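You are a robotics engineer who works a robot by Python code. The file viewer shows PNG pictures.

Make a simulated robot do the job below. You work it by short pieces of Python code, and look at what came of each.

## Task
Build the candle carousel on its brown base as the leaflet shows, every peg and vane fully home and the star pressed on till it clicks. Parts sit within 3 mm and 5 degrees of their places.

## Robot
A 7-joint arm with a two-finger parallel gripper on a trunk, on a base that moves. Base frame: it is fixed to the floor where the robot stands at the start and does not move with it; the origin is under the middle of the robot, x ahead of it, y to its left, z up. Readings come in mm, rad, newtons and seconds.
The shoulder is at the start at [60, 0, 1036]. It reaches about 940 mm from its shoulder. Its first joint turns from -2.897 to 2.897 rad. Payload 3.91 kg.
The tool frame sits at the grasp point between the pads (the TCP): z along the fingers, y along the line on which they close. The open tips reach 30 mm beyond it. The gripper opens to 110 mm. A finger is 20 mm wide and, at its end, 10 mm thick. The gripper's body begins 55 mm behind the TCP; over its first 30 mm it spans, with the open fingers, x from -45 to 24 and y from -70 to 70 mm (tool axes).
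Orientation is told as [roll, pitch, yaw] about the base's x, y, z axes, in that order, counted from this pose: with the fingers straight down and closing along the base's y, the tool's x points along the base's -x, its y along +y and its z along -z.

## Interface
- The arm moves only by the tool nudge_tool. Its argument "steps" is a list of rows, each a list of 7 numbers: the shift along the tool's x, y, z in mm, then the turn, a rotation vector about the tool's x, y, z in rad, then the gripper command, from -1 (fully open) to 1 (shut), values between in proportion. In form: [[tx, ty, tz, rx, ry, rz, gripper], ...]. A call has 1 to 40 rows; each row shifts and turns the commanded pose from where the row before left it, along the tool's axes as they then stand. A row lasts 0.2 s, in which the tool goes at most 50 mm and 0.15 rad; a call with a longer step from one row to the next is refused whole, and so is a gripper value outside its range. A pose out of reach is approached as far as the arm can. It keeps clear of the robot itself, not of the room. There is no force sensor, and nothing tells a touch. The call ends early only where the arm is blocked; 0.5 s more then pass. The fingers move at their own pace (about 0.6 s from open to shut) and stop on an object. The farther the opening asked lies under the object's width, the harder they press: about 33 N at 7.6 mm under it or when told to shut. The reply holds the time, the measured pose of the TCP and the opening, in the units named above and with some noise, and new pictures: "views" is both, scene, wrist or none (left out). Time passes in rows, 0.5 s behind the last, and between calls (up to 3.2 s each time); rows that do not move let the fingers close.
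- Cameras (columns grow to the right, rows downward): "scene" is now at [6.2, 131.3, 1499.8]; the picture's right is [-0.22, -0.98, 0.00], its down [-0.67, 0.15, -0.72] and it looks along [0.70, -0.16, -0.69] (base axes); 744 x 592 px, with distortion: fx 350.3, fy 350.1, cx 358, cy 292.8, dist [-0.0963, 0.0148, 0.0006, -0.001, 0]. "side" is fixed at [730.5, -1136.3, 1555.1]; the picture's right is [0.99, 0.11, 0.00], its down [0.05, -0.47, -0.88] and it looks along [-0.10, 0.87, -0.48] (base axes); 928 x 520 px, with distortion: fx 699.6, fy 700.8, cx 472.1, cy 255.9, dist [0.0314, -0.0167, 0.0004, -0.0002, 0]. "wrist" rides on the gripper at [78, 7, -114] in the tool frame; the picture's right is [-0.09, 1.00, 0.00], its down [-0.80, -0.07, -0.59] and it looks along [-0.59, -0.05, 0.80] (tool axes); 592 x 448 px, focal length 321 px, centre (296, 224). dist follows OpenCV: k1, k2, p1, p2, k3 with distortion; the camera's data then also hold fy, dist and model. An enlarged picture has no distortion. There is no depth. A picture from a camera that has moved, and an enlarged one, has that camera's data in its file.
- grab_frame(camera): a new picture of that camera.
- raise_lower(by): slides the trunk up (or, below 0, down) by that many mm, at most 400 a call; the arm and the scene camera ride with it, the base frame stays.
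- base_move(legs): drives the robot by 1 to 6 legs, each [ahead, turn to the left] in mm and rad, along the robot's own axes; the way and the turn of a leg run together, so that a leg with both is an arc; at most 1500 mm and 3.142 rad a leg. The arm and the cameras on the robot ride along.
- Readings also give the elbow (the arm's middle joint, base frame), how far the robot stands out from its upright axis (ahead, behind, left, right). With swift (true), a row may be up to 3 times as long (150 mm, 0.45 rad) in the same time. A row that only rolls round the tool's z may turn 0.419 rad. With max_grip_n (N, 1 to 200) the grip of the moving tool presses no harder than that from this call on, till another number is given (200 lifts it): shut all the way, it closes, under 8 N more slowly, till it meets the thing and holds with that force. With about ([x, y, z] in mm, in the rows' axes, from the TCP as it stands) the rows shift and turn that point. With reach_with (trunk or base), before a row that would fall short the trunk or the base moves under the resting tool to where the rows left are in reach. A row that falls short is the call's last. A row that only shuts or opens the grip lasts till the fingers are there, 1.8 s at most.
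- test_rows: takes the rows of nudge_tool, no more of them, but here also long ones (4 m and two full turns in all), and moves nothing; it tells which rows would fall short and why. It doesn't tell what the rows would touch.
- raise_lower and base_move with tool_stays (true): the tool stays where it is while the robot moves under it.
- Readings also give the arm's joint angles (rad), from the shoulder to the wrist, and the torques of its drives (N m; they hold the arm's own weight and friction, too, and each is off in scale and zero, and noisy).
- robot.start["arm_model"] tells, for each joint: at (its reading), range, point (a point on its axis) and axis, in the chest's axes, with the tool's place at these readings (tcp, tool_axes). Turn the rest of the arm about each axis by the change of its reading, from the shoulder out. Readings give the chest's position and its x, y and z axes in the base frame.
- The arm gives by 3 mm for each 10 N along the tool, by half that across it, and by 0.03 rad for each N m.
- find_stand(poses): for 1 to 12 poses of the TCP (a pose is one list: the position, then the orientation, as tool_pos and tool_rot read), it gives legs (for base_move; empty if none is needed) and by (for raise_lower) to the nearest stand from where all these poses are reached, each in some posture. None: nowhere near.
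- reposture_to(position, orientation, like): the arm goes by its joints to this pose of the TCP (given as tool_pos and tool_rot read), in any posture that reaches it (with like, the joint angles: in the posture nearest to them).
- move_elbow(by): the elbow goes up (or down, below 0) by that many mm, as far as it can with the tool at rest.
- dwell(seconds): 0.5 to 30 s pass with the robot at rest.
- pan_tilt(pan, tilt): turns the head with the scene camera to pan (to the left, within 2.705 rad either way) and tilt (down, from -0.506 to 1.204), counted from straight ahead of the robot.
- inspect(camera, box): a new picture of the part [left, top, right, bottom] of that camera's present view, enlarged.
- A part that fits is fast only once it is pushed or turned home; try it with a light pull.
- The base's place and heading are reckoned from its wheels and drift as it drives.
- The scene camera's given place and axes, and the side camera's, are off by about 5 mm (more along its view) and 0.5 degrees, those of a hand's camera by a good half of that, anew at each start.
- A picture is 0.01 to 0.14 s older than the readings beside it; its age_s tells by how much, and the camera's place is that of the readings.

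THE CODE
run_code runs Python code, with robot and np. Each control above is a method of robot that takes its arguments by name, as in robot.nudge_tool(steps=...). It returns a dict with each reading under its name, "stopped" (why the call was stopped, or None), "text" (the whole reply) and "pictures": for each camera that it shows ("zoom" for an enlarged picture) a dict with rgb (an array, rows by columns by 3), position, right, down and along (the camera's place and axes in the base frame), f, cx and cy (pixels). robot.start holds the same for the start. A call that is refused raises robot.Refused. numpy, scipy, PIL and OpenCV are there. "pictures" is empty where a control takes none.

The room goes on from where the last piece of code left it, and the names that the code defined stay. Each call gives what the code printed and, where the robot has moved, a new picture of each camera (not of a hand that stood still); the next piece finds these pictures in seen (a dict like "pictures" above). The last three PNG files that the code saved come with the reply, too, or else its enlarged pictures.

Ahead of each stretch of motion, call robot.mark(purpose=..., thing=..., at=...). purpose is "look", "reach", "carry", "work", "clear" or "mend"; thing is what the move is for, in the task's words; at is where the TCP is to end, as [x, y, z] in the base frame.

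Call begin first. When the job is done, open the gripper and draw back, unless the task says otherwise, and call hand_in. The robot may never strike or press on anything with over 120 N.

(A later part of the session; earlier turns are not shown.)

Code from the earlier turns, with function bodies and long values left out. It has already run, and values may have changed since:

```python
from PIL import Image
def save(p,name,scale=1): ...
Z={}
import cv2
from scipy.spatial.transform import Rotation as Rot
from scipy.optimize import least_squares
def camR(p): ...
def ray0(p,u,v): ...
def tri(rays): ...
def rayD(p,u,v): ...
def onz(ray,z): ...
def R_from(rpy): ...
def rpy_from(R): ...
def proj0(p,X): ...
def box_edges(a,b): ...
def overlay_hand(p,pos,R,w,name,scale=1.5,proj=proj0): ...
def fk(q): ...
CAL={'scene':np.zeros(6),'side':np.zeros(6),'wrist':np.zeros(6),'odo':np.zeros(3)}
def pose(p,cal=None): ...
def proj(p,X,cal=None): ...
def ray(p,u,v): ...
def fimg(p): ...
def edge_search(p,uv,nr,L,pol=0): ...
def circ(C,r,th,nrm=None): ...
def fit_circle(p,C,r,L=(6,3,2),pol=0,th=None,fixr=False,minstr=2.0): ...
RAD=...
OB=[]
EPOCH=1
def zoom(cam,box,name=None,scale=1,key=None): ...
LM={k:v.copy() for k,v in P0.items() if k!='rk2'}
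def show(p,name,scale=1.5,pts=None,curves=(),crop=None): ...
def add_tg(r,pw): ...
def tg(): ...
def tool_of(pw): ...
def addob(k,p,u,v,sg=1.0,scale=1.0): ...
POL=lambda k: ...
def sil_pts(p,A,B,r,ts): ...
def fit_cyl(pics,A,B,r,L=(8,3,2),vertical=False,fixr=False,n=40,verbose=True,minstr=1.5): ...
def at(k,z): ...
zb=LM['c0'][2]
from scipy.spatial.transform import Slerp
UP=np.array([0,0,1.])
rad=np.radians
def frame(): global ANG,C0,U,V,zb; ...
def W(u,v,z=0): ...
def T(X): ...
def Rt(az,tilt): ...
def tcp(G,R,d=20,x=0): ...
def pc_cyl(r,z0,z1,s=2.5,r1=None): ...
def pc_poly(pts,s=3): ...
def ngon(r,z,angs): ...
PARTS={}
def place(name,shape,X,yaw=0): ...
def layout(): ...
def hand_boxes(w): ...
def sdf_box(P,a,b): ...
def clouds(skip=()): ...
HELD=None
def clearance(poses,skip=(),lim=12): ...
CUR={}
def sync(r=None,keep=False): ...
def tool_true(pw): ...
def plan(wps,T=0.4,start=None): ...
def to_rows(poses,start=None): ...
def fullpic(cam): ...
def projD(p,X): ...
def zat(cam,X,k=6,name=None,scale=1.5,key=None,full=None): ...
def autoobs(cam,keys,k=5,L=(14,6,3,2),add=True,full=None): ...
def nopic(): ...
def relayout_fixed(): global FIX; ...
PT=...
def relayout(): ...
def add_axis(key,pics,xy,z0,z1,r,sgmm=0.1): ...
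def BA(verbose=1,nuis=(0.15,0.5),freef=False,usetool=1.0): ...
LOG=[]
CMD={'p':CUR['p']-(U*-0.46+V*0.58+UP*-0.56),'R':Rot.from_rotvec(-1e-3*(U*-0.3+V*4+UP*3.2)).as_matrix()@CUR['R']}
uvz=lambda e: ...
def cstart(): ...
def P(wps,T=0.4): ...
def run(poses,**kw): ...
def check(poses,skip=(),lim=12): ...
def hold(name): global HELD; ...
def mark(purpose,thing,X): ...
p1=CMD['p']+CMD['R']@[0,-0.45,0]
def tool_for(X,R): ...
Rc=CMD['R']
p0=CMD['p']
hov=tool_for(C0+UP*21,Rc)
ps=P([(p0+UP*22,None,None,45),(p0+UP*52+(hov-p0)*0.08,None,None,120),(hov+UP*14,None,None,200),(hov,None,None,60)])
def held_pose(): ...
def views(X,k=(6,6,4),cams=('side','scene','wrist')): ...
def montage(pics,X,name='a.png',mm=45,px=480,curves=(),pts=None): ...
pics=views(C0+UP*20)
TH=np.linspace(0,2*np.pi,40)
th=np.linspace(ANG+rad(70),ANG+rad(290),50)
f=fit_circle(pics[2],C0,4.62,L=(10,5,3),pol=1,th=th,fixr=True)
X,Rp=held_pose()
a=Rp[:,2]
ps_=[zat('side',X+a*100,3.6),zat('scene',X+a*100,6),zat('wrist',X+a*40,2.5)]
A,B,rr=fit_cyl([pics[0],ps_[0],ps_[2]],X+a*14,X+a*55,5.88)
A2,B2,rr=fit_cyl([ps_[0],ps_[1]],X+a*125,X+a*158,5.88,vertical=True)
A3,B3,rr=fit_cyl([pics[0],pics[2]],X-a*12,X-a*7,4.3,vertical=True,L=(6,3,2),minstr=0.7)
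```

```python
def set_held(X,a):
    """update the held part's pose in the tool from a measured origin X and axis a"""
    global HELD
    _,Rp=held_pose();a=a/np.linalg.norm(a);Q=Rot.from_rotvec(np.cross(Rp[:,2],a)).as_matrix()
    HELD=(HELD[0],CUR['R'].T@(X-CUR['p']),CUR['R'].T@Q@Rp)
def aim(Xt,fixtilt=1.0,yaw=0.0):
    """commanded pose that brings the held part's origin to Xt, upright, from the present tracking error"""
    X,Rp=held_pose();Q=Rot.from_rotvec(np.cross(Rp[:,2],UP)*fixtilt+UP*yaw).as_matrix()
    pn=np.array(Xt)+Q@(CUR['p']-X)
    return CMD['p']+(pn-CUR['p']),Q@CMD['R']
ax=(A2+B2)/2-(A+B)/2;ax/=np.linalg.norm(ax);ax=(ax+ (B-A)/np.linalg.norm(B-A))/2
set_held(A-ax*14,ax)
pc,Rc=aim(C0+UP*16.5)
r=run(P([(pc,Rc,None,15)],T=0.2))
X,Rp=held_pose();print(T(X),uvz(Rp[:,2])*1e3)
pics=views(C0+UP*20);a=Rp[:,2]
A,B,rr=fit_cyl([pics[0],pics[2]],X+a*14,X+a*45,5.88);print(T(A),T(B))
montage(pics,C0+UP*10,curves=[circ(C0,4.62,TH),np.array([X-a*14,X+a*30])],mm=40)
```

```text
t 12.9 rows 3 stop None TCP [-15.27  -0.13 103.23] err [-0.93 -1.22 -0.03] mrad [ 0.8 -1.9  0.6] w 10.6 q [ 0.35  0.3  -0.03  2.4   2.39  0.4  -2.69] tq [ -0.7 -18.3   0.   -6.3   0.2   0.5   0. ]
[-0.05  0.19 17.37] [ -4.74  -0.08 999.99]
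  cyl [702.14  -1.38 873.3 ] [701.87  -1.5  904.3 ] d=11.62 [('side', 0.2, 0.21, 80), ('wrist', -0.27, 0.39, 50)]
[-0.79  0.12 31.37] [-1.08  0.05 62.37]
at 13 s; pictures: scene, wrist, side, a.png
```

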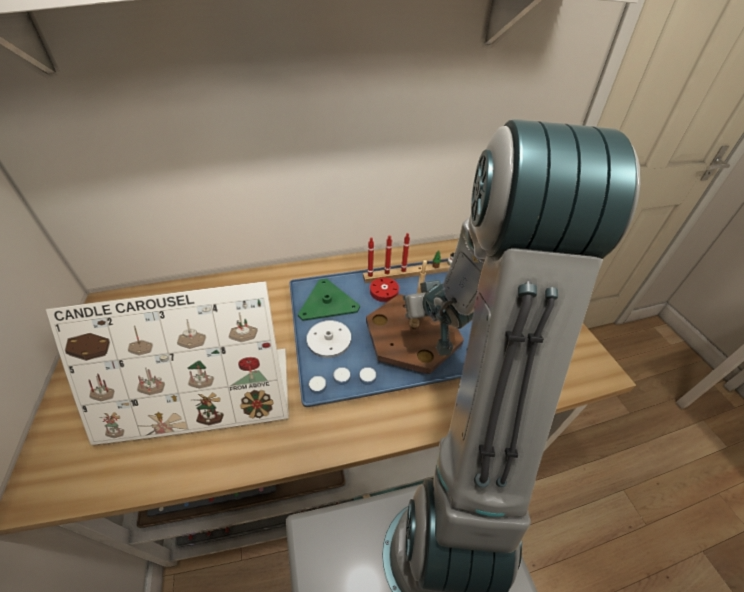

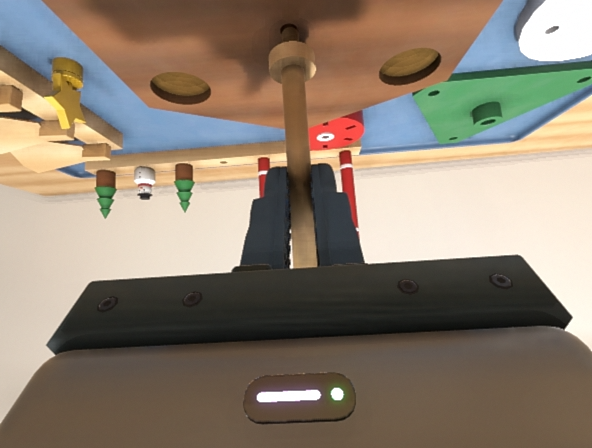

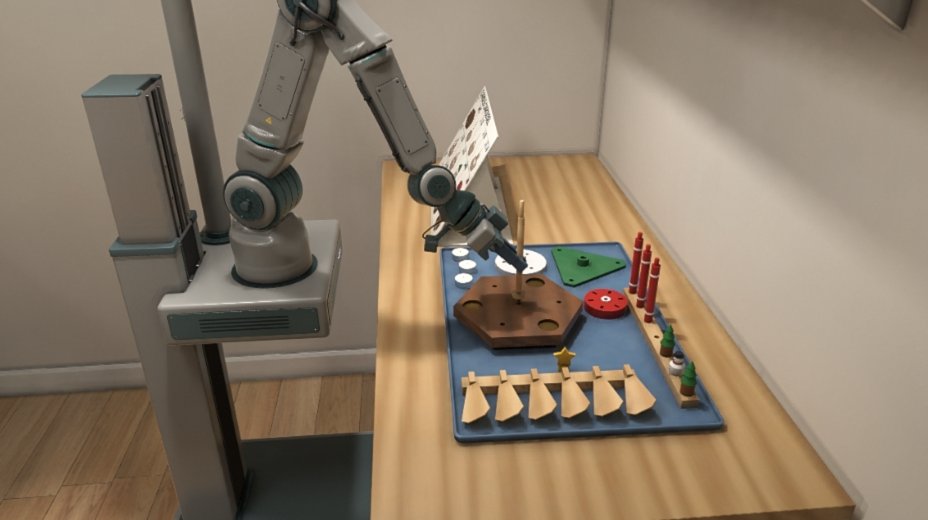

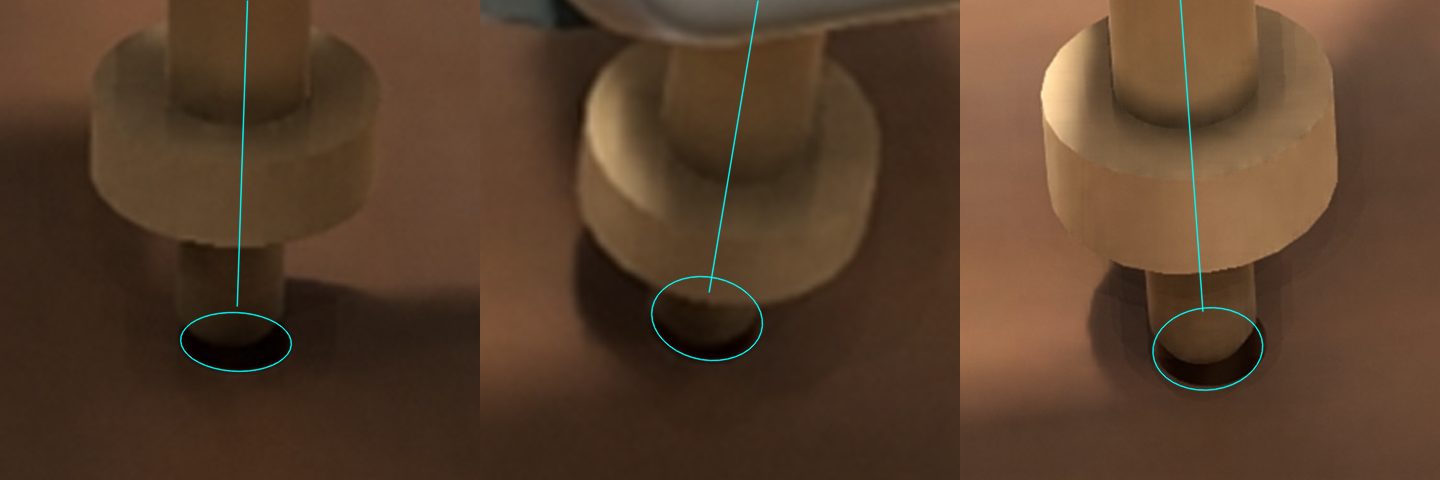

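```python
def jac(q):
    p,R,_=fk(q);J=np.zeros((6,7))
    for i in range(7):
        d=np.array(q,float);d[i]+=1e-5;p2,R2,_=fk(d);J[:3,i]=(p2-p)/1e-5*1e-3;J[3:,i]=Rot.from_matrix(R2@R.T).as_rotvec()/1e-5
    return J
def force(r,r0):
    """force that the hand exerts (u,v,z), from the change in drive torques"""
    J=jac(r['joint angles']);dt=np.array(r['joint torques'])-np.array(r0['joint torques'])
    F=np.linalg.lstsq(J[:3].T,dt,rcond=None)[0];return uvz(np.array(r['chest axes']).T@F).round(1)
def shift(d,v=20,w=None,T=0.2,**kw): return run(P([(CMD['p']+d,None,w,v)],T=T),**kw)
r0=CUR['r'];e0=LOG[-1]['e']
r=run(P([(CMD['p']+U*0.55-V*0.35-UP*1.5,None,None,10),(CMD['p']+U*0.55-V*0.35-UP*9,None,None,20)],T=0.2));print('F',force(r,r0))
if LOG[-1]['e'][2]-e0[2]<1.2:
    mark('work','the spindle: press its peg home',CMD['p']-UP*8)
    r=shift(-UP*11.0);print('F',force(r,r0))
X,Rp=held_pose();print(T(X))
pics=views(C0+UP*20);montage(pics,C0+UP*8,curves=[circ(C0,11.7,TH)],mm=45)
```

```text
t 13.9 rows 4 stop None TCP [-14.05   0.73  94.44] err [-0.27 -0.01  0.18] mrad [-1.  -1.9  2.5] w 10.6 q [ 0.33  0.32 -0.05  2.4   2.42  0.43 -2.72] tq [ -0.3 -18.4   0.4  -5.9   0.    0.5   0.2]
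F [-1.1  0.4  0.5]
t 15.0 rows 4 stop None TCP [-16.39  -0.35  87.25] err [-2.6  -1.09  3.99] mrad [-1.9 -6.7  2.1] w 10.6 q [ 0.23  0.35 -0.17  2.4   2.42  0.48 -2.71] tq [ -0.9 -12.    0.4  -1.8  -0.2  -0.5   0.1]
F [ -0.8   1.  -12.7]
[-0.76 -0.25  1.46]
at 15 s; pictures: scene, wrist, side, a.png
```

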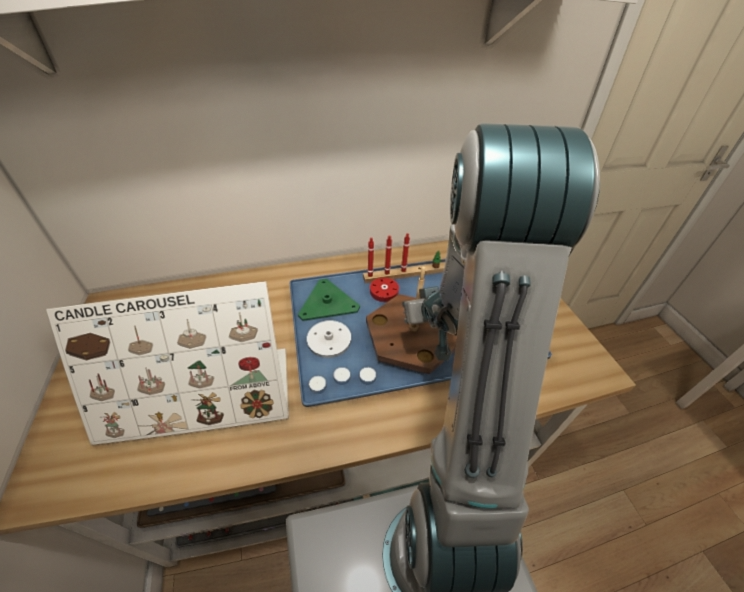

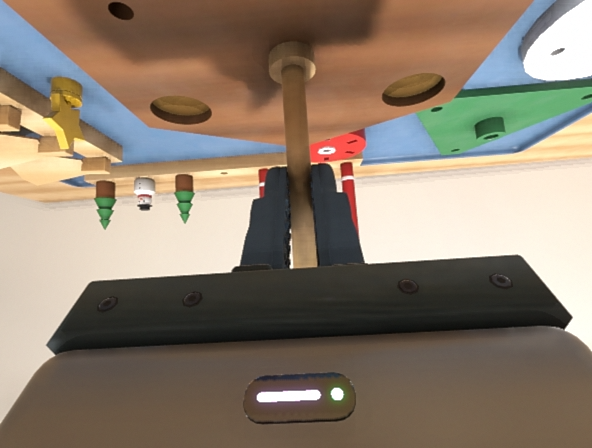

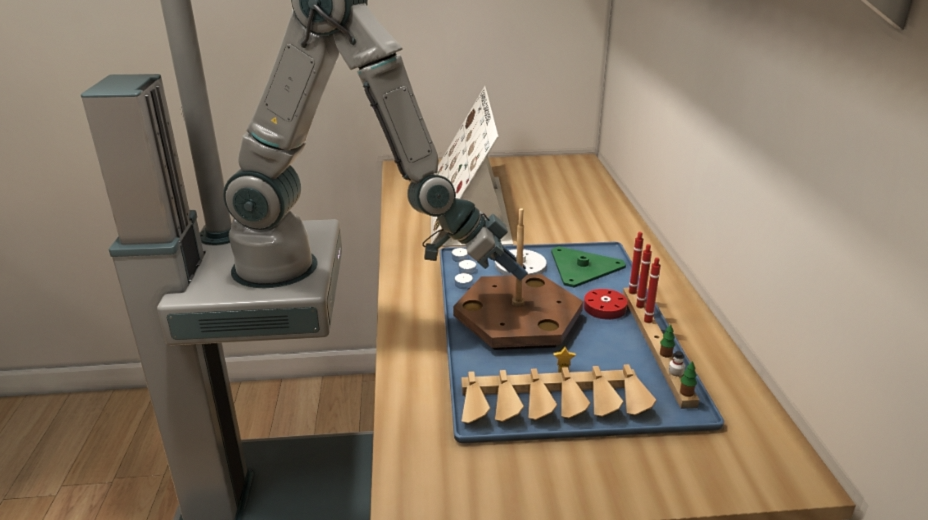

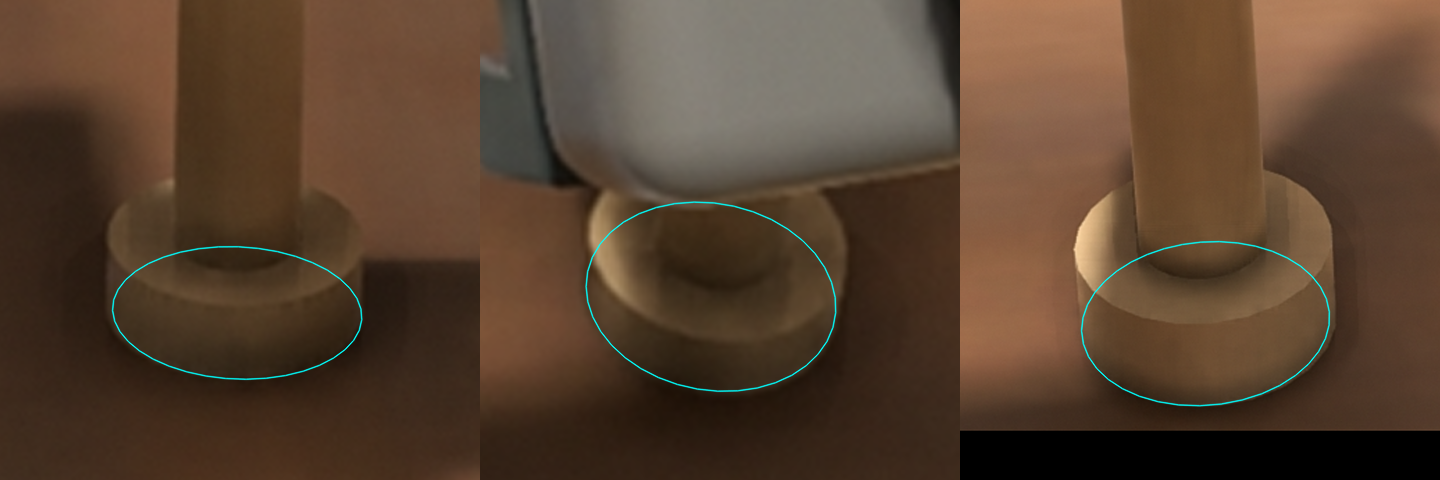

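```python
def collar(pics,z=7.9):
    out=[]
    for p in pics:
        o=pose(p)[0]-C0;a0=np.arctan2(o[1],o[0]);f=fit_circle(p,C0+UP*z,11.8,L=(8,4,2),th=np.linspace(a0-2.4,a0+2.4,60),minstr=0.8);out.append((p,f))
    X,e=tri([ray(p,*f['uv']) for p,f in out]);return T(X),np.round(e,2),[round(f['r'],2) for p,f in out]
print(collar([pics[0],pics[2]]))
mark('work','the spindle: light pull to try the fit',CMD['p']+UP*6)
r=shift(UP*5.8,v=15);print('F',force(r,r0))
pics=views(C0+UP*20);print(collar([pics[0],pics[2]]));montage(pics,C0+UP*8,curves=[circ(C0,11.7,TH)],mm=45)
```

```text
(array([-0.5 , -0.31,  8.47]), array([0.04, 0.04]), [np.float64(11.99), np.float64(12.12)])
t 15.8 rows 3 stop None TCP [-14.89   0.79  88.38] err [-1.11  0.05 -0.68] mrad [-2.7 -1.4 -1.3] w 10.6 q [ 0.23  0.34 -0.16  2.4   2.41  0.46 -2.7 ] tq [ -0.8 -19.8   0.8  -5.8   0.2   0.6   0.1]
F [-3.2  1.7  3.9]
(array([-0.65,  0.56,  8.55]), array([0.99, 0.99]), [np.float64(11.97), np.float64(11.21)])
at 16 s; pictures: scene, wrist, side, a.png
```

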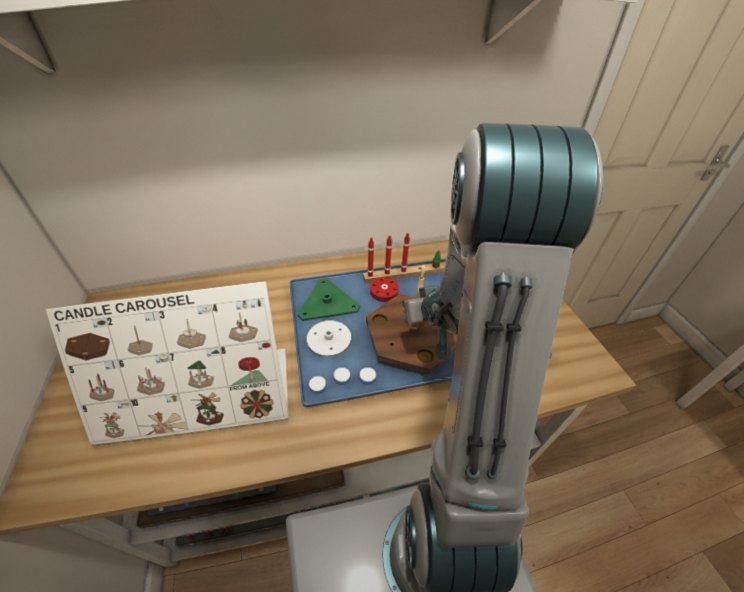

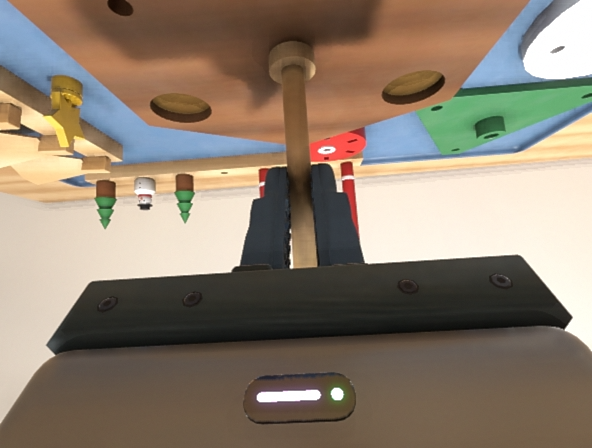

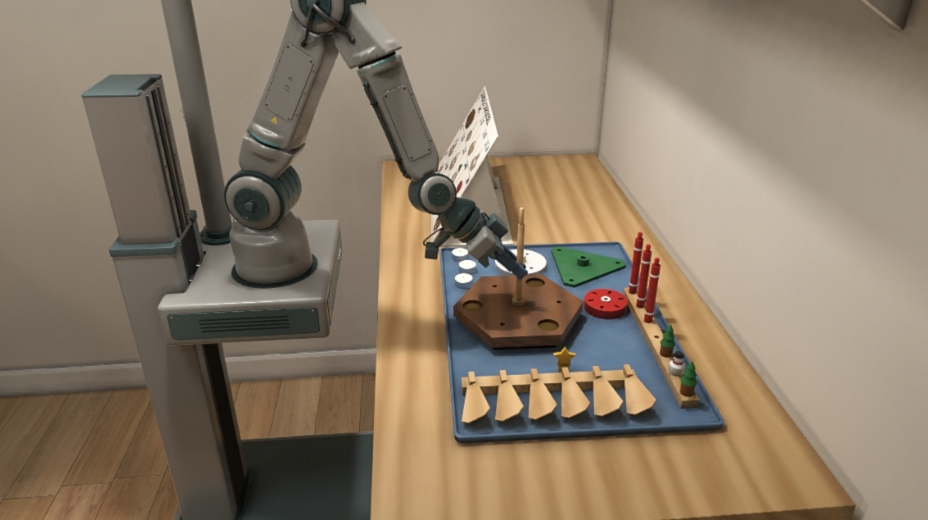

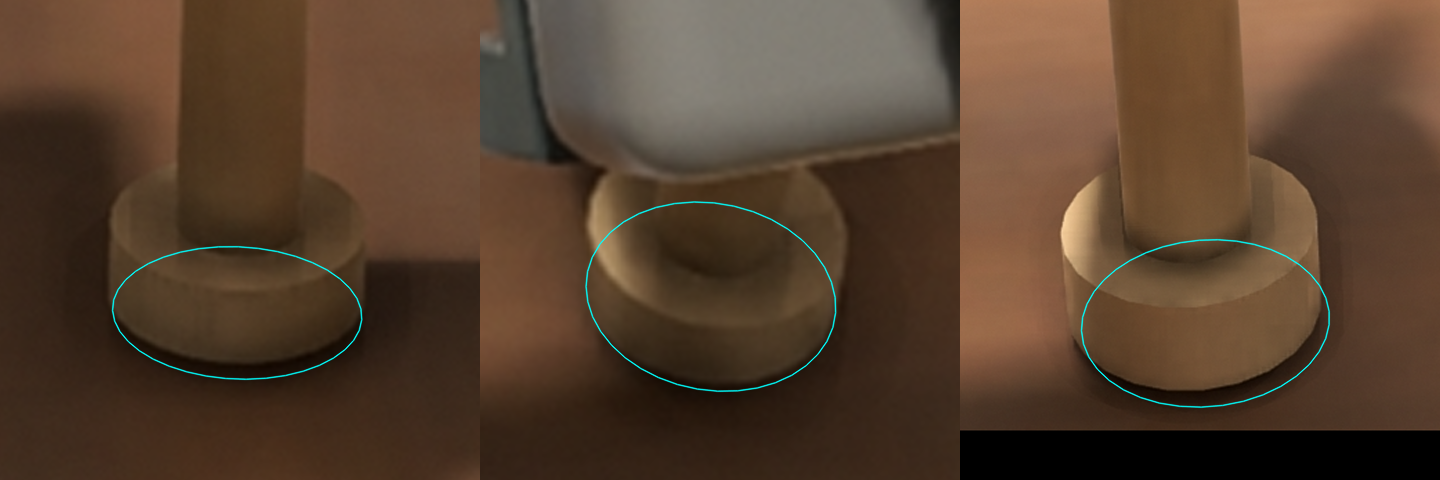

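```python
mark('work','the spindle: press it home more firmly and try it',CMD['p']-UP*2)
pz=CMD['p'].copy()
r=run(P([(pz-UP*2,None,None,20),(pz-UP*10.5+U*4.5,None,None,20)],T=0.2));print('F',force(r,r0))
p=zat('side',C0+UP*20);p_=zat('side',C0+UP*150)
r=run(P([(pz-UP*2,None,None,25),(pz-UP*0.3,None,None,15)],T=0.2));print('F',force(r,r0))
p2=zat('side',C0+UP*20)
montage([p,p2],C0+UP*8,curves=[circ(C0,11.7,TH)],mm=45)
```

```text
t 17.1 rows 4 stop None TCP [-12.76   0.93  85.36] err [-3.48  0.19  6.8 ] mrad [-0.5 -7.9 -0.2] w 10.7 q [ 0.18  0.36 -0.21  2.39  2.41  0.49 -2.68] tq [-1.3 -6.6  0.6 -1.6 -0.2 -0.7  0. ]
F [  7.9  -0.8 -25.8]
t 18.0 rows 4 stop None TCP [-13.49  -0.27  87.85] err [ 0.29 -1.01 -0.91] mrad [-2.4 -9.3  1.4] w 10.6 q [ 0.18  0.35 -0.21  2.4   2.4   0.48 -2.68] tq [ -0.9 -18.8  -0.3  -4.5   0.1   0.3   0.1]
F [-5.6  1.3  2.5]
at 18 s; pictures: scene, wrist, side, a.png
```

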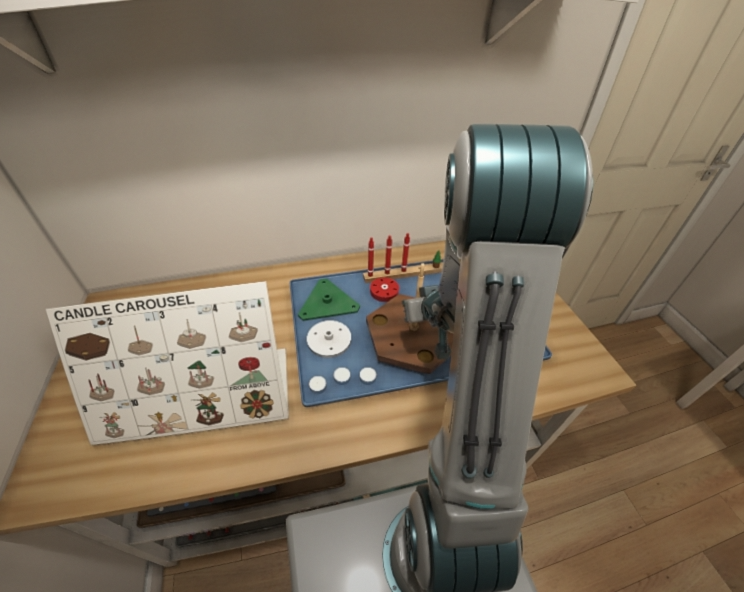

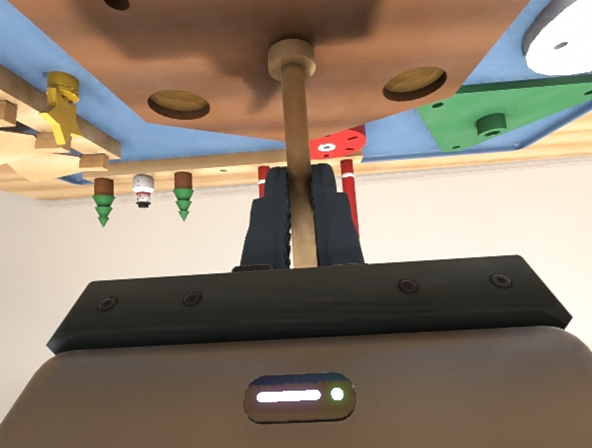

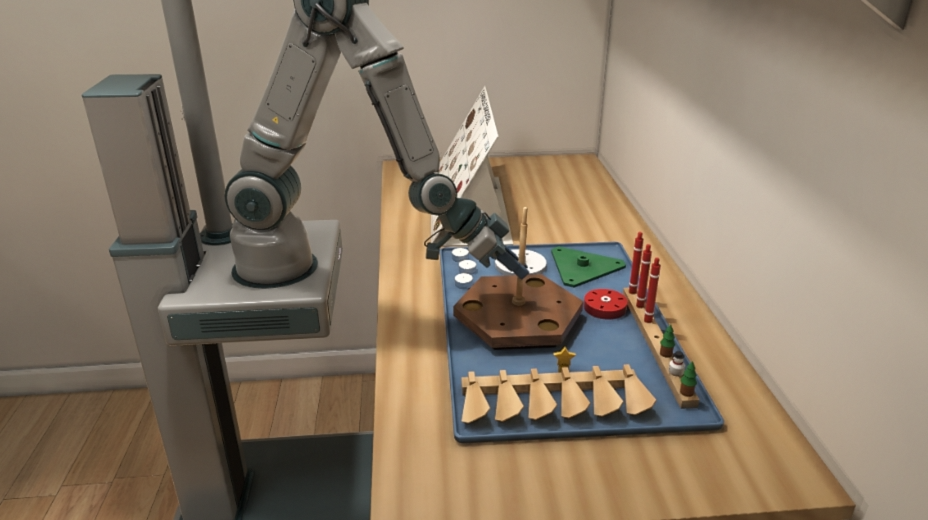

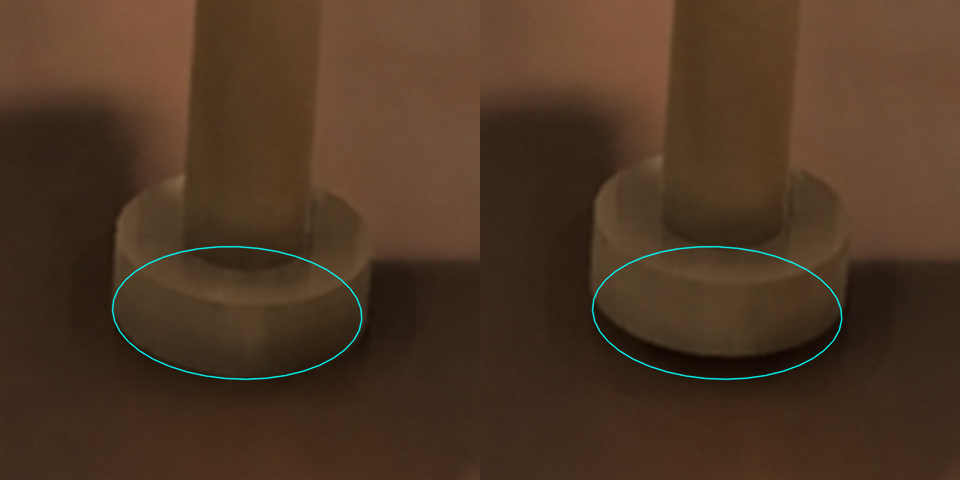

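```python
for L in LOG: print(uvz(L['e']),uvz(np.array(L['r']['tool_pos'])-(tool_true(L['pw'])[0]-L['e'])))
mark('clear','the spindle: set it home and let go',CMD['p']-U*35)
pz=CMD['p']-UP*2.6-U*0.5
r=run(P([(pz,None,None,15)],T=0.2)+[(pz,CMD['R'],34)])
HELD=None;PT['shaft']=('shaft',(0,0,0),0);relayout()
Rp_=Rt(25,40);Gp=at('pl',zb-23.8+15.2)
prep=tcp(Gp,Rp_,22)+UP*22-Rp_[:,2]*12
ps=P([(CMD['p']-U*32+UP*6,None,36,120),((CMD['p']-U*32+prep)/2+UP*20-U*10,Slerp([0,1],Rot.from_matrix([CMD['R'],Rp_]))(0.55).as_matrix(),38,220),(prep,Rp_,38,200)]);check(ps,lim=20)
print(clearance([(tcp(Gp,Rp_,22),Rp_,38)],lim=20))
hp=zat('side',C0+UP*100,3.6);hq=zat('scene',C0+UP*100,6)
A,B,rr=fit_cyl([hp,hq],C0+UP*110,C0+UP*155,5.9,L=(12,5,2));print(T(A),T(B))
montage([zat('side',C0+UP*20)],C0+UP*8,curves=[circ(C0,11.7,TH)],mm=45)
```

```text
Traceback (most recent call last):
  File "code33", line 1, in <module>
    for L in LOG: print(uvz(L['e']),uvz(np.array(L['r']['tool_pos'])-(tool_true(L['pw'])[0]-L['e'])))
                            ~^^^^^
KeyError: 'e'
at 18 s; pictures: none, as the robot has not moved
```

```python
for L in LOG[1:]: print(uvz(L['e']),uvz(np.array(L['r']['tool_pos'])-(tool_true(L['pw'])[0]-L['e'])))
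mark('clear','the spindle: set it home and let go',CMD['p']-U*35)
pz=CMD['p']-UP*2.6-U*0.5
r=run(P([(pz,None,None,15)],T=0.2)+[(pz,CMD['R'],34)])
HELD=None;PT['shaft']=('shaft',(0,0,0),0);relayout()
Rp_=Rt(25,40);Gp=at('pl',zb-23.8+15.2)
prep=tcp(Gp,Rp_,22)+UP*22-Rp_[:,2]*12
ps=P([(CMD['p']-U*32+UP*6,None,36,120),((CMD['p']-U*32+prep)/2+UP*20-U*10,Slerp([0,1],Rot.from_matrix([CMD['R'],Rp_]))(0.55).as_matrix(),38,220),(prep,Rp_,38,200)]);check(ps,lim=20)
print(clearance([(tcp(Gp,Rp_,22),Rp_,38)],lim=20))
hp=zat('side',C0+UP*100,3.6);hq=zat('scene',C0+UP*100,6)
A,B,rr=fit_cyl([hp,hq],C0+UP*110,C0+UP*155,5.9,L=(12,5,2));print(T(A),T(B))
montage([zat('side',C0+UP*20)],C0+UP*8,curves=[circ(C0,11.7,TH)],mm=45)
```

```text
[-0.22  0.23 -0.36] [-0.77  0.73 -0.93]
[-0.58 -1.36 -0.47] [-1.11 -1.1   0.31]
[-0.93 -1.22 -0.03] [-0.12 -0.52  0.21]
[-0.27 -0.01  0.18] [-1.21 -1.72 -0.24]
[-2.6  -1.09  3.99] [-1.88  0.29  2.4 ]
[-1.11  0.05 -0.68] [-1.37 -2.04 -0.46]
[-3.48  0.19  6.8 ] [-3.26 -0.22  8.05]
[ 0.29 -1.01 -0.91] [ 0.04 -0.56 -0.19]
t 19.0 rows 3 stop None TCP [-15.33   0.78  85.73] err [-1.04  0.03 -0.43] mrad [-0.3 -0.2  2.1] w 34.6 q [ 0.18  0.35 -0.21  2.4   2.4   0.48 -2.67] tq [ -0.5 -19.7  -0.2  -6.    0.1   0.4   0.1]
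rows 9 clear {'shaft/tip': (4.4, 2), 'shaft/fing': (13.1, 0)}
every row is in reach
{'plate/tip': (2.6, 0), 'plate/fing': (15.9, 0), 'tray/tip': (14.4, 0)}
  cyl [703.13  -1.42 951.93] [703.12  -1.54 996.93] d=11.90 [('side', 0.01, 0.09, 80), ('scene', -0.02, 0.06, 59)]
[  0.18  -0.1  110.  ] [  0.14  -0.21 155.  ]
at 19 s; pictures: scene, wrist, side, a.png
```

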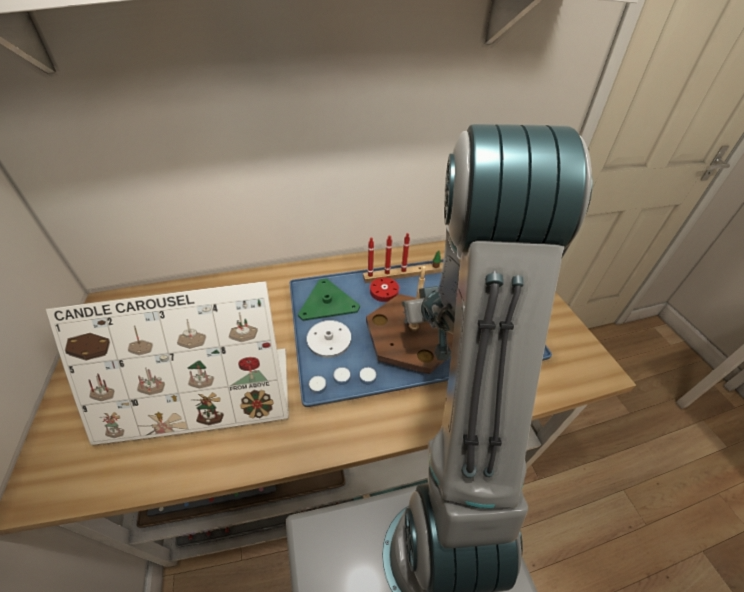

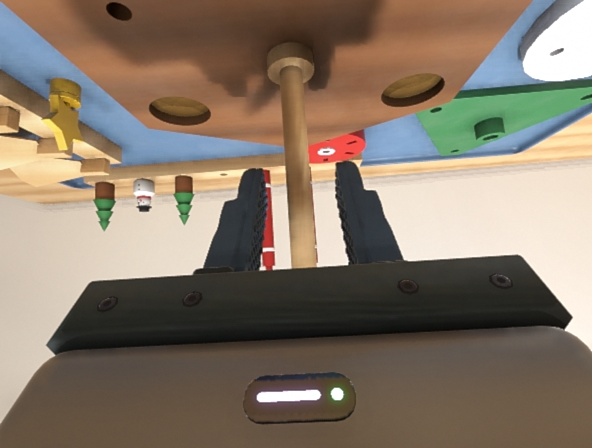

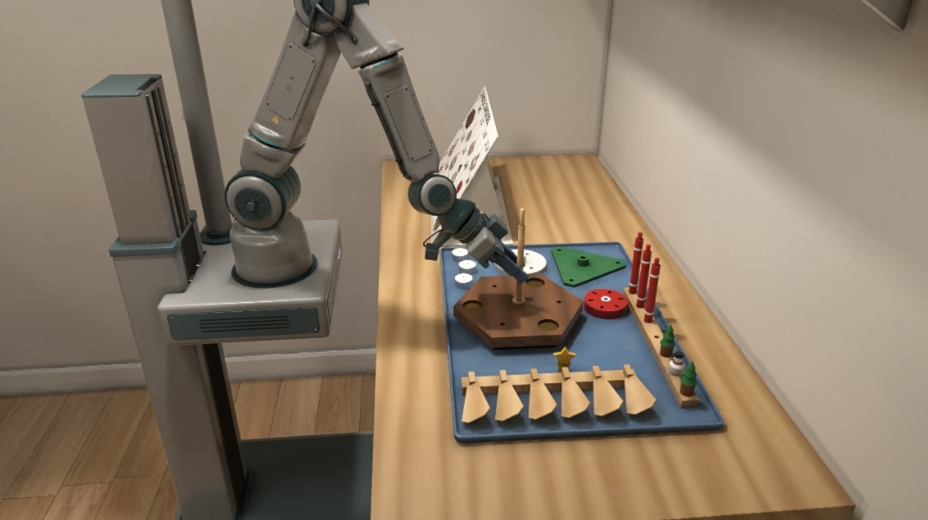

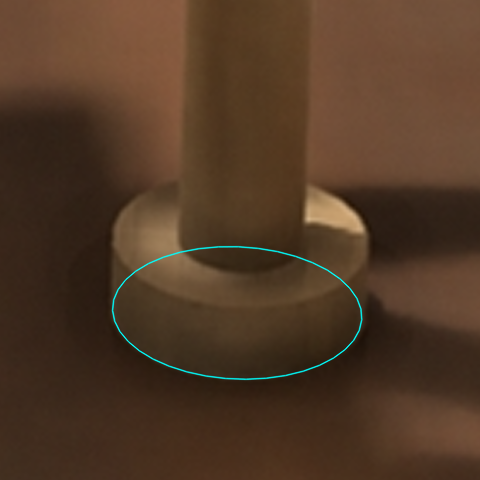

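```python
def logR(A,B): return Rot.from_matrix(A@B.T).as_rotvec()*1e3
d=np.array([np.r_[tool_true(L['pw'])[0]-L['r']['tool_pos'],logR(tool_true(L['pw'])[1],R_from(L['r']['tool_rot']))] for L in LOG]);print('cam-tool sd',d.std(0),d.mean(0))
free=[1,2,3,4,6,8,9]
b=np.mean([(LOG[i]['e']+np.array(LOG[i]['r']['tool_pos'])-(tool_true(LOG[i]['pw'])[0]-LOG[i]['e']))/2 for i in free],0);br=np.mean([LOG[i]['er'] for i in free],0);print(uvz(b),uvz(br))
CMD['p']=CMD['p']+b*0.8;CMD['R']=Rot.from_rotvec(br*0.7e-3).as_matrix()@CMD['R']
def wrist_nom(p,R):
    c=CAL['tool'];Rr=R@Rot.from_rotvec(-c[3:]*1e-3).as_matrix();o=p-Rr@c[:3];t,Q=tg();return o+Rr@t,Rr@Q
def sync(r=None,wc=1.5):
    pw=robot.grab_frame(camera='wrist')['pictures']['wrist']
    if r is not None: add_tg(r,pw);CUR['r']=r
    r=CUR['r'];CUR['pw']=pw;p1,R1=tool_true(pw);c=CAL['tool'];R2=R_from(r['tool_rot']);p2=np.array(r['tool_pos'])+R2@c[:3]
    pm=(p1+p2)/2;Rm=Rot.from_matrix([R1,R2]).mean().as_matrix();CUR['pm']=pm;CUR['Rm']=Rm
    if np.linalg.norm(pm-CMD['p'])>2.0: wc=0
    CUR['p']=(pm+wc*0.6*CMD['p'])/(1+wc*0.6);CUR['R']=Rot.from_matrix([Rm,CMD['R']]).mean([1,wc*0.1+1e-9]).as_matrix()
def setpose(z):
    o,R=wrist_nom(CUR['p'],CUR['R']);z.update(position=o,right=R[:,0],down=R[:,1],along=R[:,2],Rn=R)
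def zoom(cam,box,name=None,scale=1,key=None):
    z=robot.inspect(camera=cam,box=[int(round(b)) for b in box])['pictures']['zoom'];z['cam']=cam;z['epoch']=EPOCH;z['name']=key or cam
    if cam=='wrist': setpose(z)
    if name: save(z,name,scale)
    if key: Z[key]=z
    return z
def run(poses,**kw):
    rows=to_rows(poses,(CMD['p'],CMD['R']));r=robot.nudge_tool(steps=rows,views='none',**kw)
    CUR['w']=poses[-1][2];CMD['p'],CMD['R']=poses[-1][0],poses[-1][1];sync(r)
    e=CUR['pm']-CMD['p'];er=logR(CUR['Rm'],CMD['R'])
    LOG.append(dict(rows=rows,pw=CUR['pw'],r=r,e=e,er=er))
    print('t',r['time'],'n',len(rows),'stop',r['stopped'],'TCP',T(CUR['p']).round(1),'err',uvz(e).round(1),'mrad',uvz(er).round(0),'w',r['gripper_width'],'q',np.array(r['joint angles']))
    if r['stopped']: print(r['text'])
    return r
sync()
def rmid(A,B,s=0.5): return Slerp([0,1],Rot.from_matrix([A,B]))(s).as_matrix()
ps=P([(CMD['p']-U*44+UP*4,None,36,130),((CMD['p']-U*44+prep)/2+UP*15-U*12,rmid(CMD['R'],Rp_,0.55),38,220),(prep,Rp_,38,200)]);check(ps,lim=20)
mark('reach','the white plate (step 3)',tcp(Gp,Rp_,22))
r=run(ps)
pics=views(LM['pl'],k=(6,6,2.5))
montage(pics,LM['pl'],mm=120,curves=[circ(LM[k],RAD[k],TH) for k in('pl','pl1','pl2','pl3')])
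```

```text
cam-tool sd [0.49 1.06 0.8  1.21 1.56 1.08] [ 0.02  0.17 -0.11 -0.16 -0.28 -0.32]
[-0.66 -0.62 -0.33] [-0.23 -1.14  1.36]
rows 9 clear {'shaft/tip': (10.9, 0), 'shaft/fing': (14.3, 0)}
every row is in reach
t 21.6 n 9 stop None TCP [ 12.5 201.7  40.4] err [-1.7  1.   0.9] mrad [ 3.  2. -3.] w 37.3 q [-0.24  0.5  -0.2   2.31  2.38  0.45 -2.64]
at 22 s; pictures: scene, wrist, side, a.png
```

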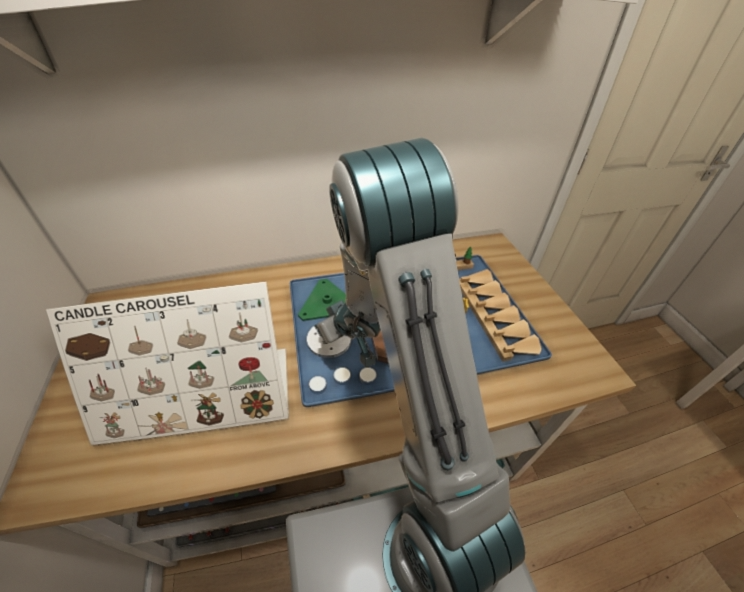

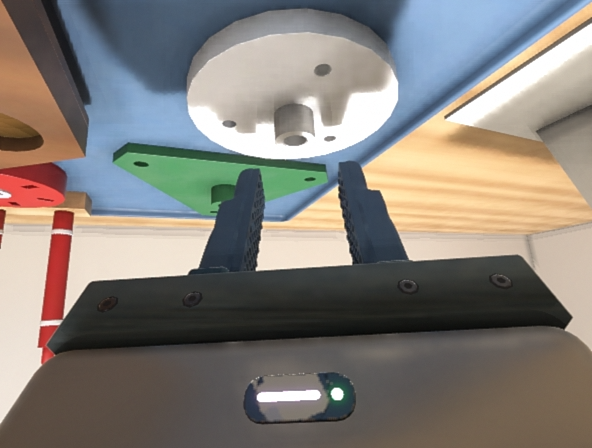

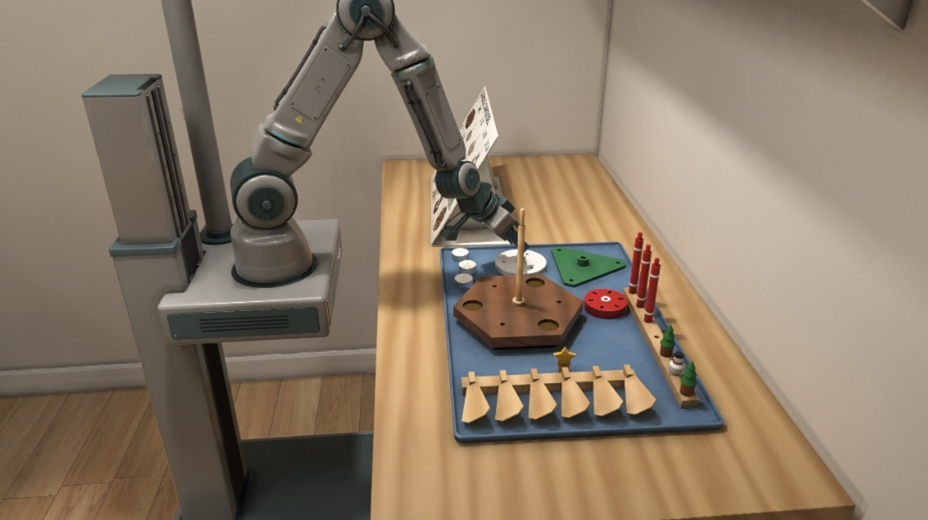

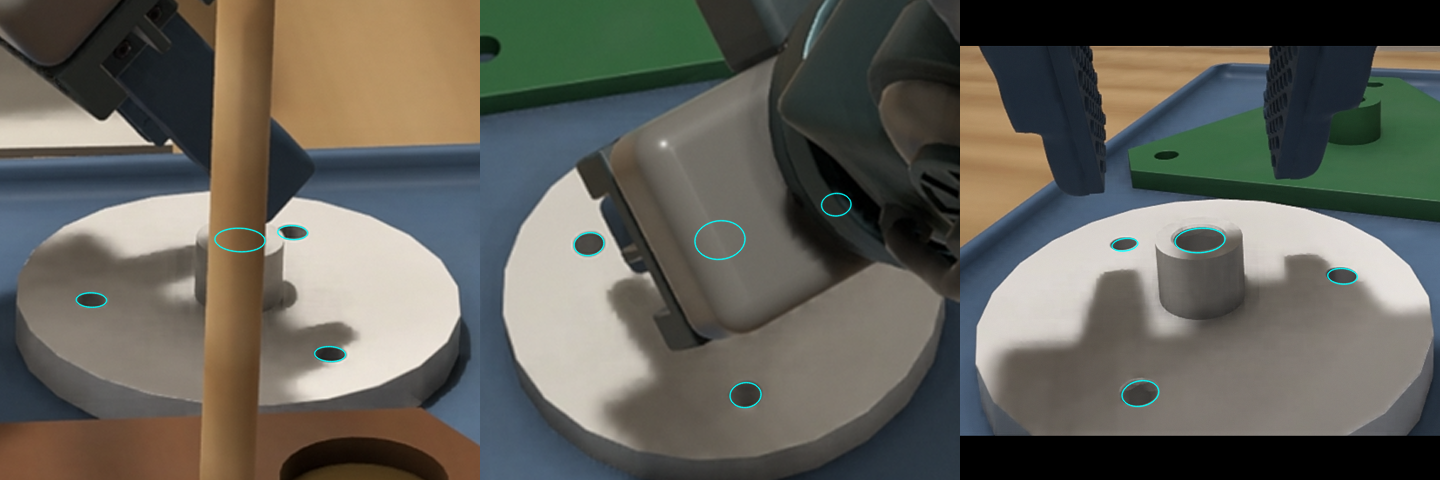

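```python
def locate(keys,k=4,L=(10,5,3,2),add=False,LMx=None,quiet=False):
    """refine the tool pose from holes seen by the hand camera"""
    LMx=LMx or LM;full=fullpic('wrist');obs=[];done=set()
    for key in keys:
        if key in done: continue
        p=zat('wrist',LMx[key],k,full=full)
        if p is None: continue
        for kk in keys:
            if kk in done: continue
            uv=proj(p,circ(LMx[kk],RAD[kk],np.linspace(0,6.3,12)));H,Wd=p['rgb'].shape[:2]
            if uv.min()<12 or uv[:,0].max()>Wd-12 or uv[:,1].max()>H-12 or (LMx[kk]-pose(p)[0])@pose(p)[1][:,2]<0: continue
            f=fit_circle(p,LMx[kk],RAD[kk],L=L,pol=POL(kk));done.add(kk)
            if f is not None and f['inl']>0.75 and abs(f['r']-RAD[kk])<0.3 and f['mad']<0.35:
                sg=max(0.3,p['f']/np.linalg.norm(LMx[kk]-p['position'])*0.08);obs.append((kk,p,f['uv'],sg))
    if add:
        for kk,p,uv,sg in obs: OB.append((kk,dict(p,name='w_%s_%d'%(kk,len(OB))),uv,sg))
    if not obs: print('no landmarks');return
    p0,R0_=CUR['p'],CUR['R']
    def mk(x): return p0+x[:3],Rot.from_rotvec(x[3:]*1e-3).as_matrix()@R0_
    def res(x):
        o,R=wrist_nom(*mk(x));out=[x/[.5,.5,.5,1.2,1.2,1.2]]
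        for kk,p,uv,sg in obs: out.append((proj(dict(p,position=o,Rn=R),LMx[kk])[0]-uv)/sg/1.5)
        return np.concatenate(out)
    so=least_squares(res,np.zeros(6),loss='soft_l1',f_scale=2);CUR['p'],CUR['R']=mk(so.x)
    if not quiet: print('locate',[o[0] for o in obs],'shift',uvz(so.x[:3]),uvz(so.x[3:]).round(1),'maxres',abs(so.fun[6:]).max().round(1),'err vs cmd',uvz(CUR['p']-CMD['p']))
locate(['pl','pl1','pl2','pl3','rfB','rfC'],add=True)
BA(1,nuis=(0.45,1.2));Gp=at('pl',LM['pl2'][2]+15.2);print(T(LM['pl']),T(LM['pl2']))
r=run(P([(tcp(Gp,Rp_,22),Rp_,34,70)]))
locate(['pl1','pl2','pl3','rfB','rfC']);print('boss in tool',(Gp-CUR['p'])@CUR['R'])
pics=views(LM['pl'],k=(6,6,3),cams=('side','wrist'))
montage(pics,LM['pl']-UP*8,mm=70,curves=[circ(LM[k],RAD[k],TH) for k in('pl','pl1','pl2','pl3')])
```

```text
locate ['pl3', 'rfC', 'pl1', 'pl2', 'rfB'] shift [ 0.26 -0.2  -0.35] [-0.1  0.4 -0.3] maxres 0.5 err vs cmd [-1.47  0.77  0.59]
scene [-0.88 -4.96 -7.29  1.19 -6.06 -1.15] +- [0.95 0.9  0.97 0.9  1.03 0.87]
side [ 3.54  2.51 -1.56  3.53  3.05 -0.46] +- [1.52 0.95 1.76 0.66 1.15 0.73]
wrist [-3.95 -1.43 -1.59 -1.51  5.04 -2.4 ] +- [0.3  0.3  0.39 1.01 1.04 0.92]
odo [ 2.23  2.28 -3.7 ] +- [0.32 0.34 0.33]
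tool [-0.02  0.01 -0.02 -0.   -0.   -0.  ] +- [0.2  0.2  0.2  0.26 0.26 0.26]
c0 [702.81  -1.59 842.21] [0.46 0.35 0.45] cost 30.4
[ 34.15 209.98  -8.44] [ -2.84 209.96 -24.07]
t 23.0 n 5 stop None TCP [ 21.1 204.5   8.6] err [-0.5  0.9  1.2] mrad [ 3.  2. -2.] w 34.2 q [-0.35  0.61 -0.32  2.27  2.4   0.54 -2.62]
locate ['pl1', 'rfC', 'rfB'] shift [-0.15  0.19  0.62] [ 0.1 -0.1  0.1] maxres 0.3 err vs cmd [-0.44  0.66  1.23]
boss in tool [ 0.7  -0.82 23.02]
at 23 s; pictures: scene, wrist, side, a.png
```

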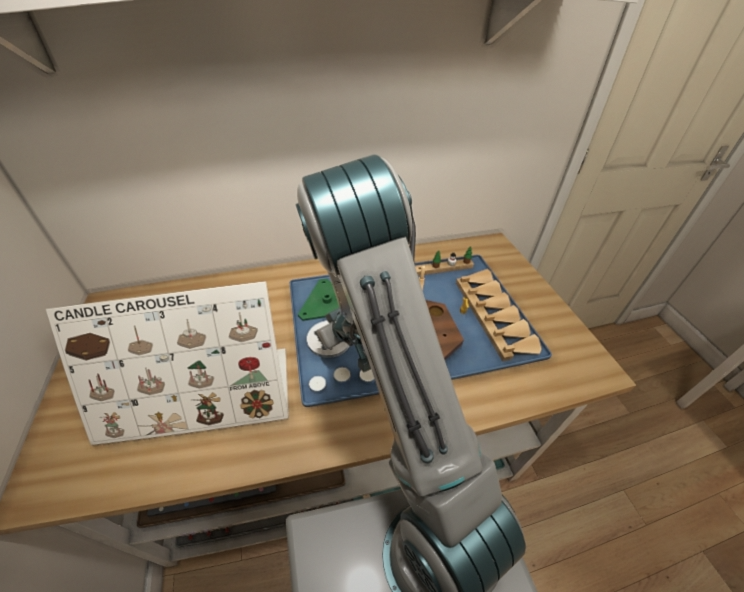

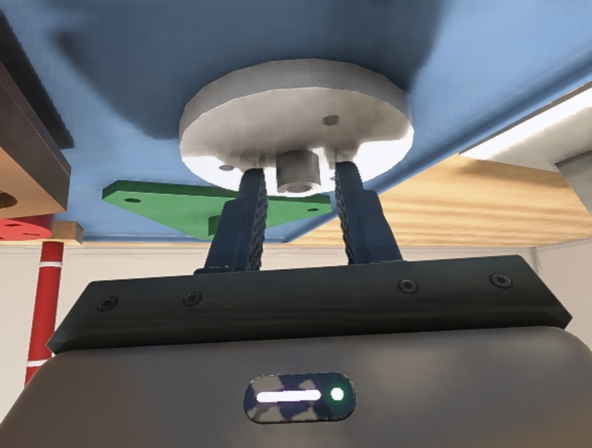

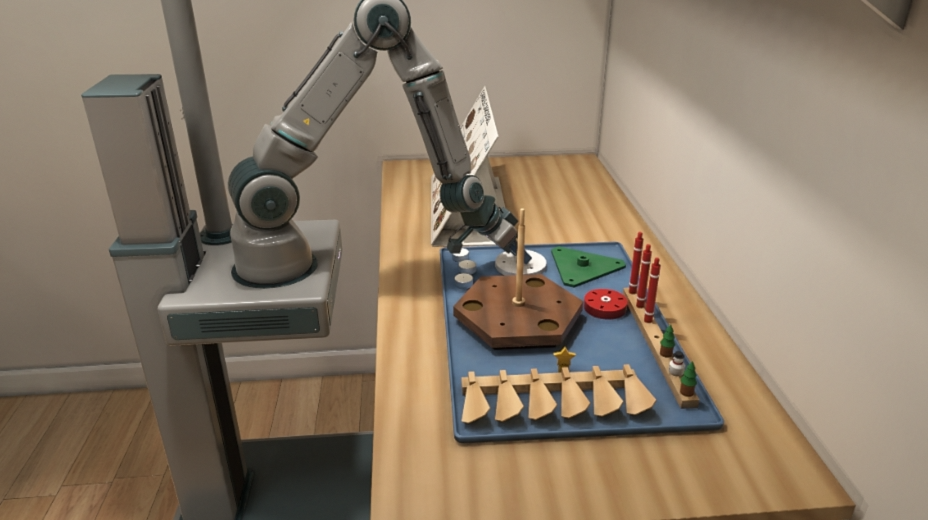

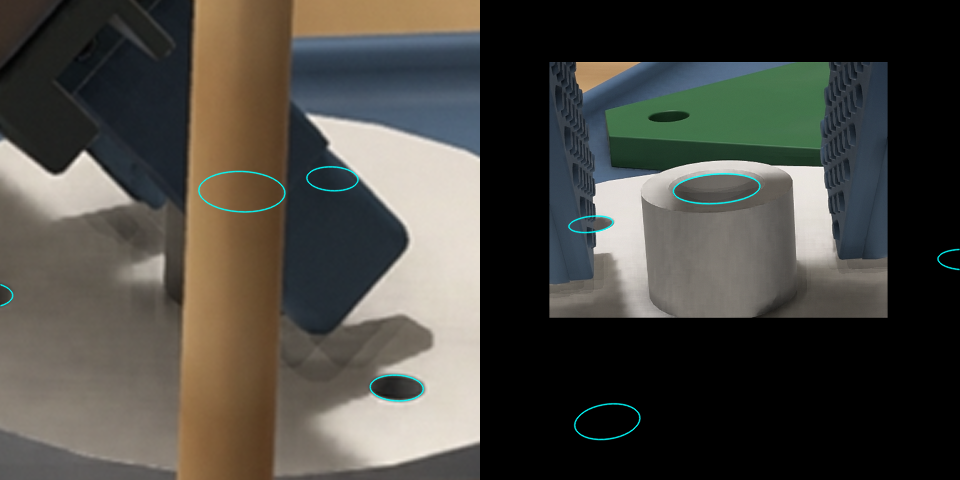

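```python
p1=CMD['p']+CMD['R']@[0,-0.8,0]-UP*1.0;pb=CUR['p']+p1-CMD['p']
r=run([(p1,CMD['R'],29),(p1,CMD['R'],0)])
CUR['p']=(CUR['p']+2*pb)/3
place('plate','plate',at('pl',LM['pl2'][2]-11.7));hold('plate');HELD[1][1]=0;print(HELD[1])
PLH={k:PARTS['plate'][2].T@(LM[k]-PARTS['plate'][1]) for k in('pl','pl1','pl2','pl3')};print(PLH)
p0=CMD['p'];Rc=CMD['R'];hov=tool_for(C0+UP*201,Rc);dirh=(p0-hov)*[1,1,0];dirh/=np.linalg.norm(dirh)
ps=P([(p0+UP*35,None,None,90),(hov+dirh*115+UP*2,None,None,200),(hov+dirh*40+UP*14,None,None,180),(hov+UP*9,None,None,120),(hov,None,None,40)]);check(ps,lim=20)
if 19<r['gripper_width']<23:
    mark('carry','the white plate onto the spindle',tool_for(C0+UP*8,Rc));r=run(ps)
    X,Rp=held_pose();pics=views(X+UP*10,k=(6,6,2))
    montage(pics,X+UP*5,mm=120,curves=[circ(X+Rp@PLH[k],RAD[k],TH) for k in PLH])
```

```text
t 23.7 n 2 stop None TCP [ 21.6 203.7   7.1] err [-0.1  0.8  0.3] mrad [ 3. -1. -3.] w 19.7 q [-0.35  0.61 -0.32  2.27  2.4   0.55 -2.62]
[17.24  0.   42.51]
{'pl': array([ 0.  ,  0.  , 27.33]), 'pl1': array([ 18.49, -32.02,  11.7 ]), 'pl2': array([-36.99,  -0.01,  11.7 ]), 'pl3': array([18.64, 32.08, 11.64])}
rows 15 clear {'tray/tip': (17.7, 0), 'tray/held': (3.3, 0), 'shaft/held': (18.5, 14)}
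every row is in reach
t 27.0 n 15 stop None TCP [-12.8  -6.3 244.4] err [ 0.1 -0.6 -0.5] mrad [ 3.  1. -3.] w 19.7 q [ 0.07  0.11 -0.45  2.07  0.95  0.76 -1.58]
at 27 s; pictures: scene, wrist, side, a.png
```

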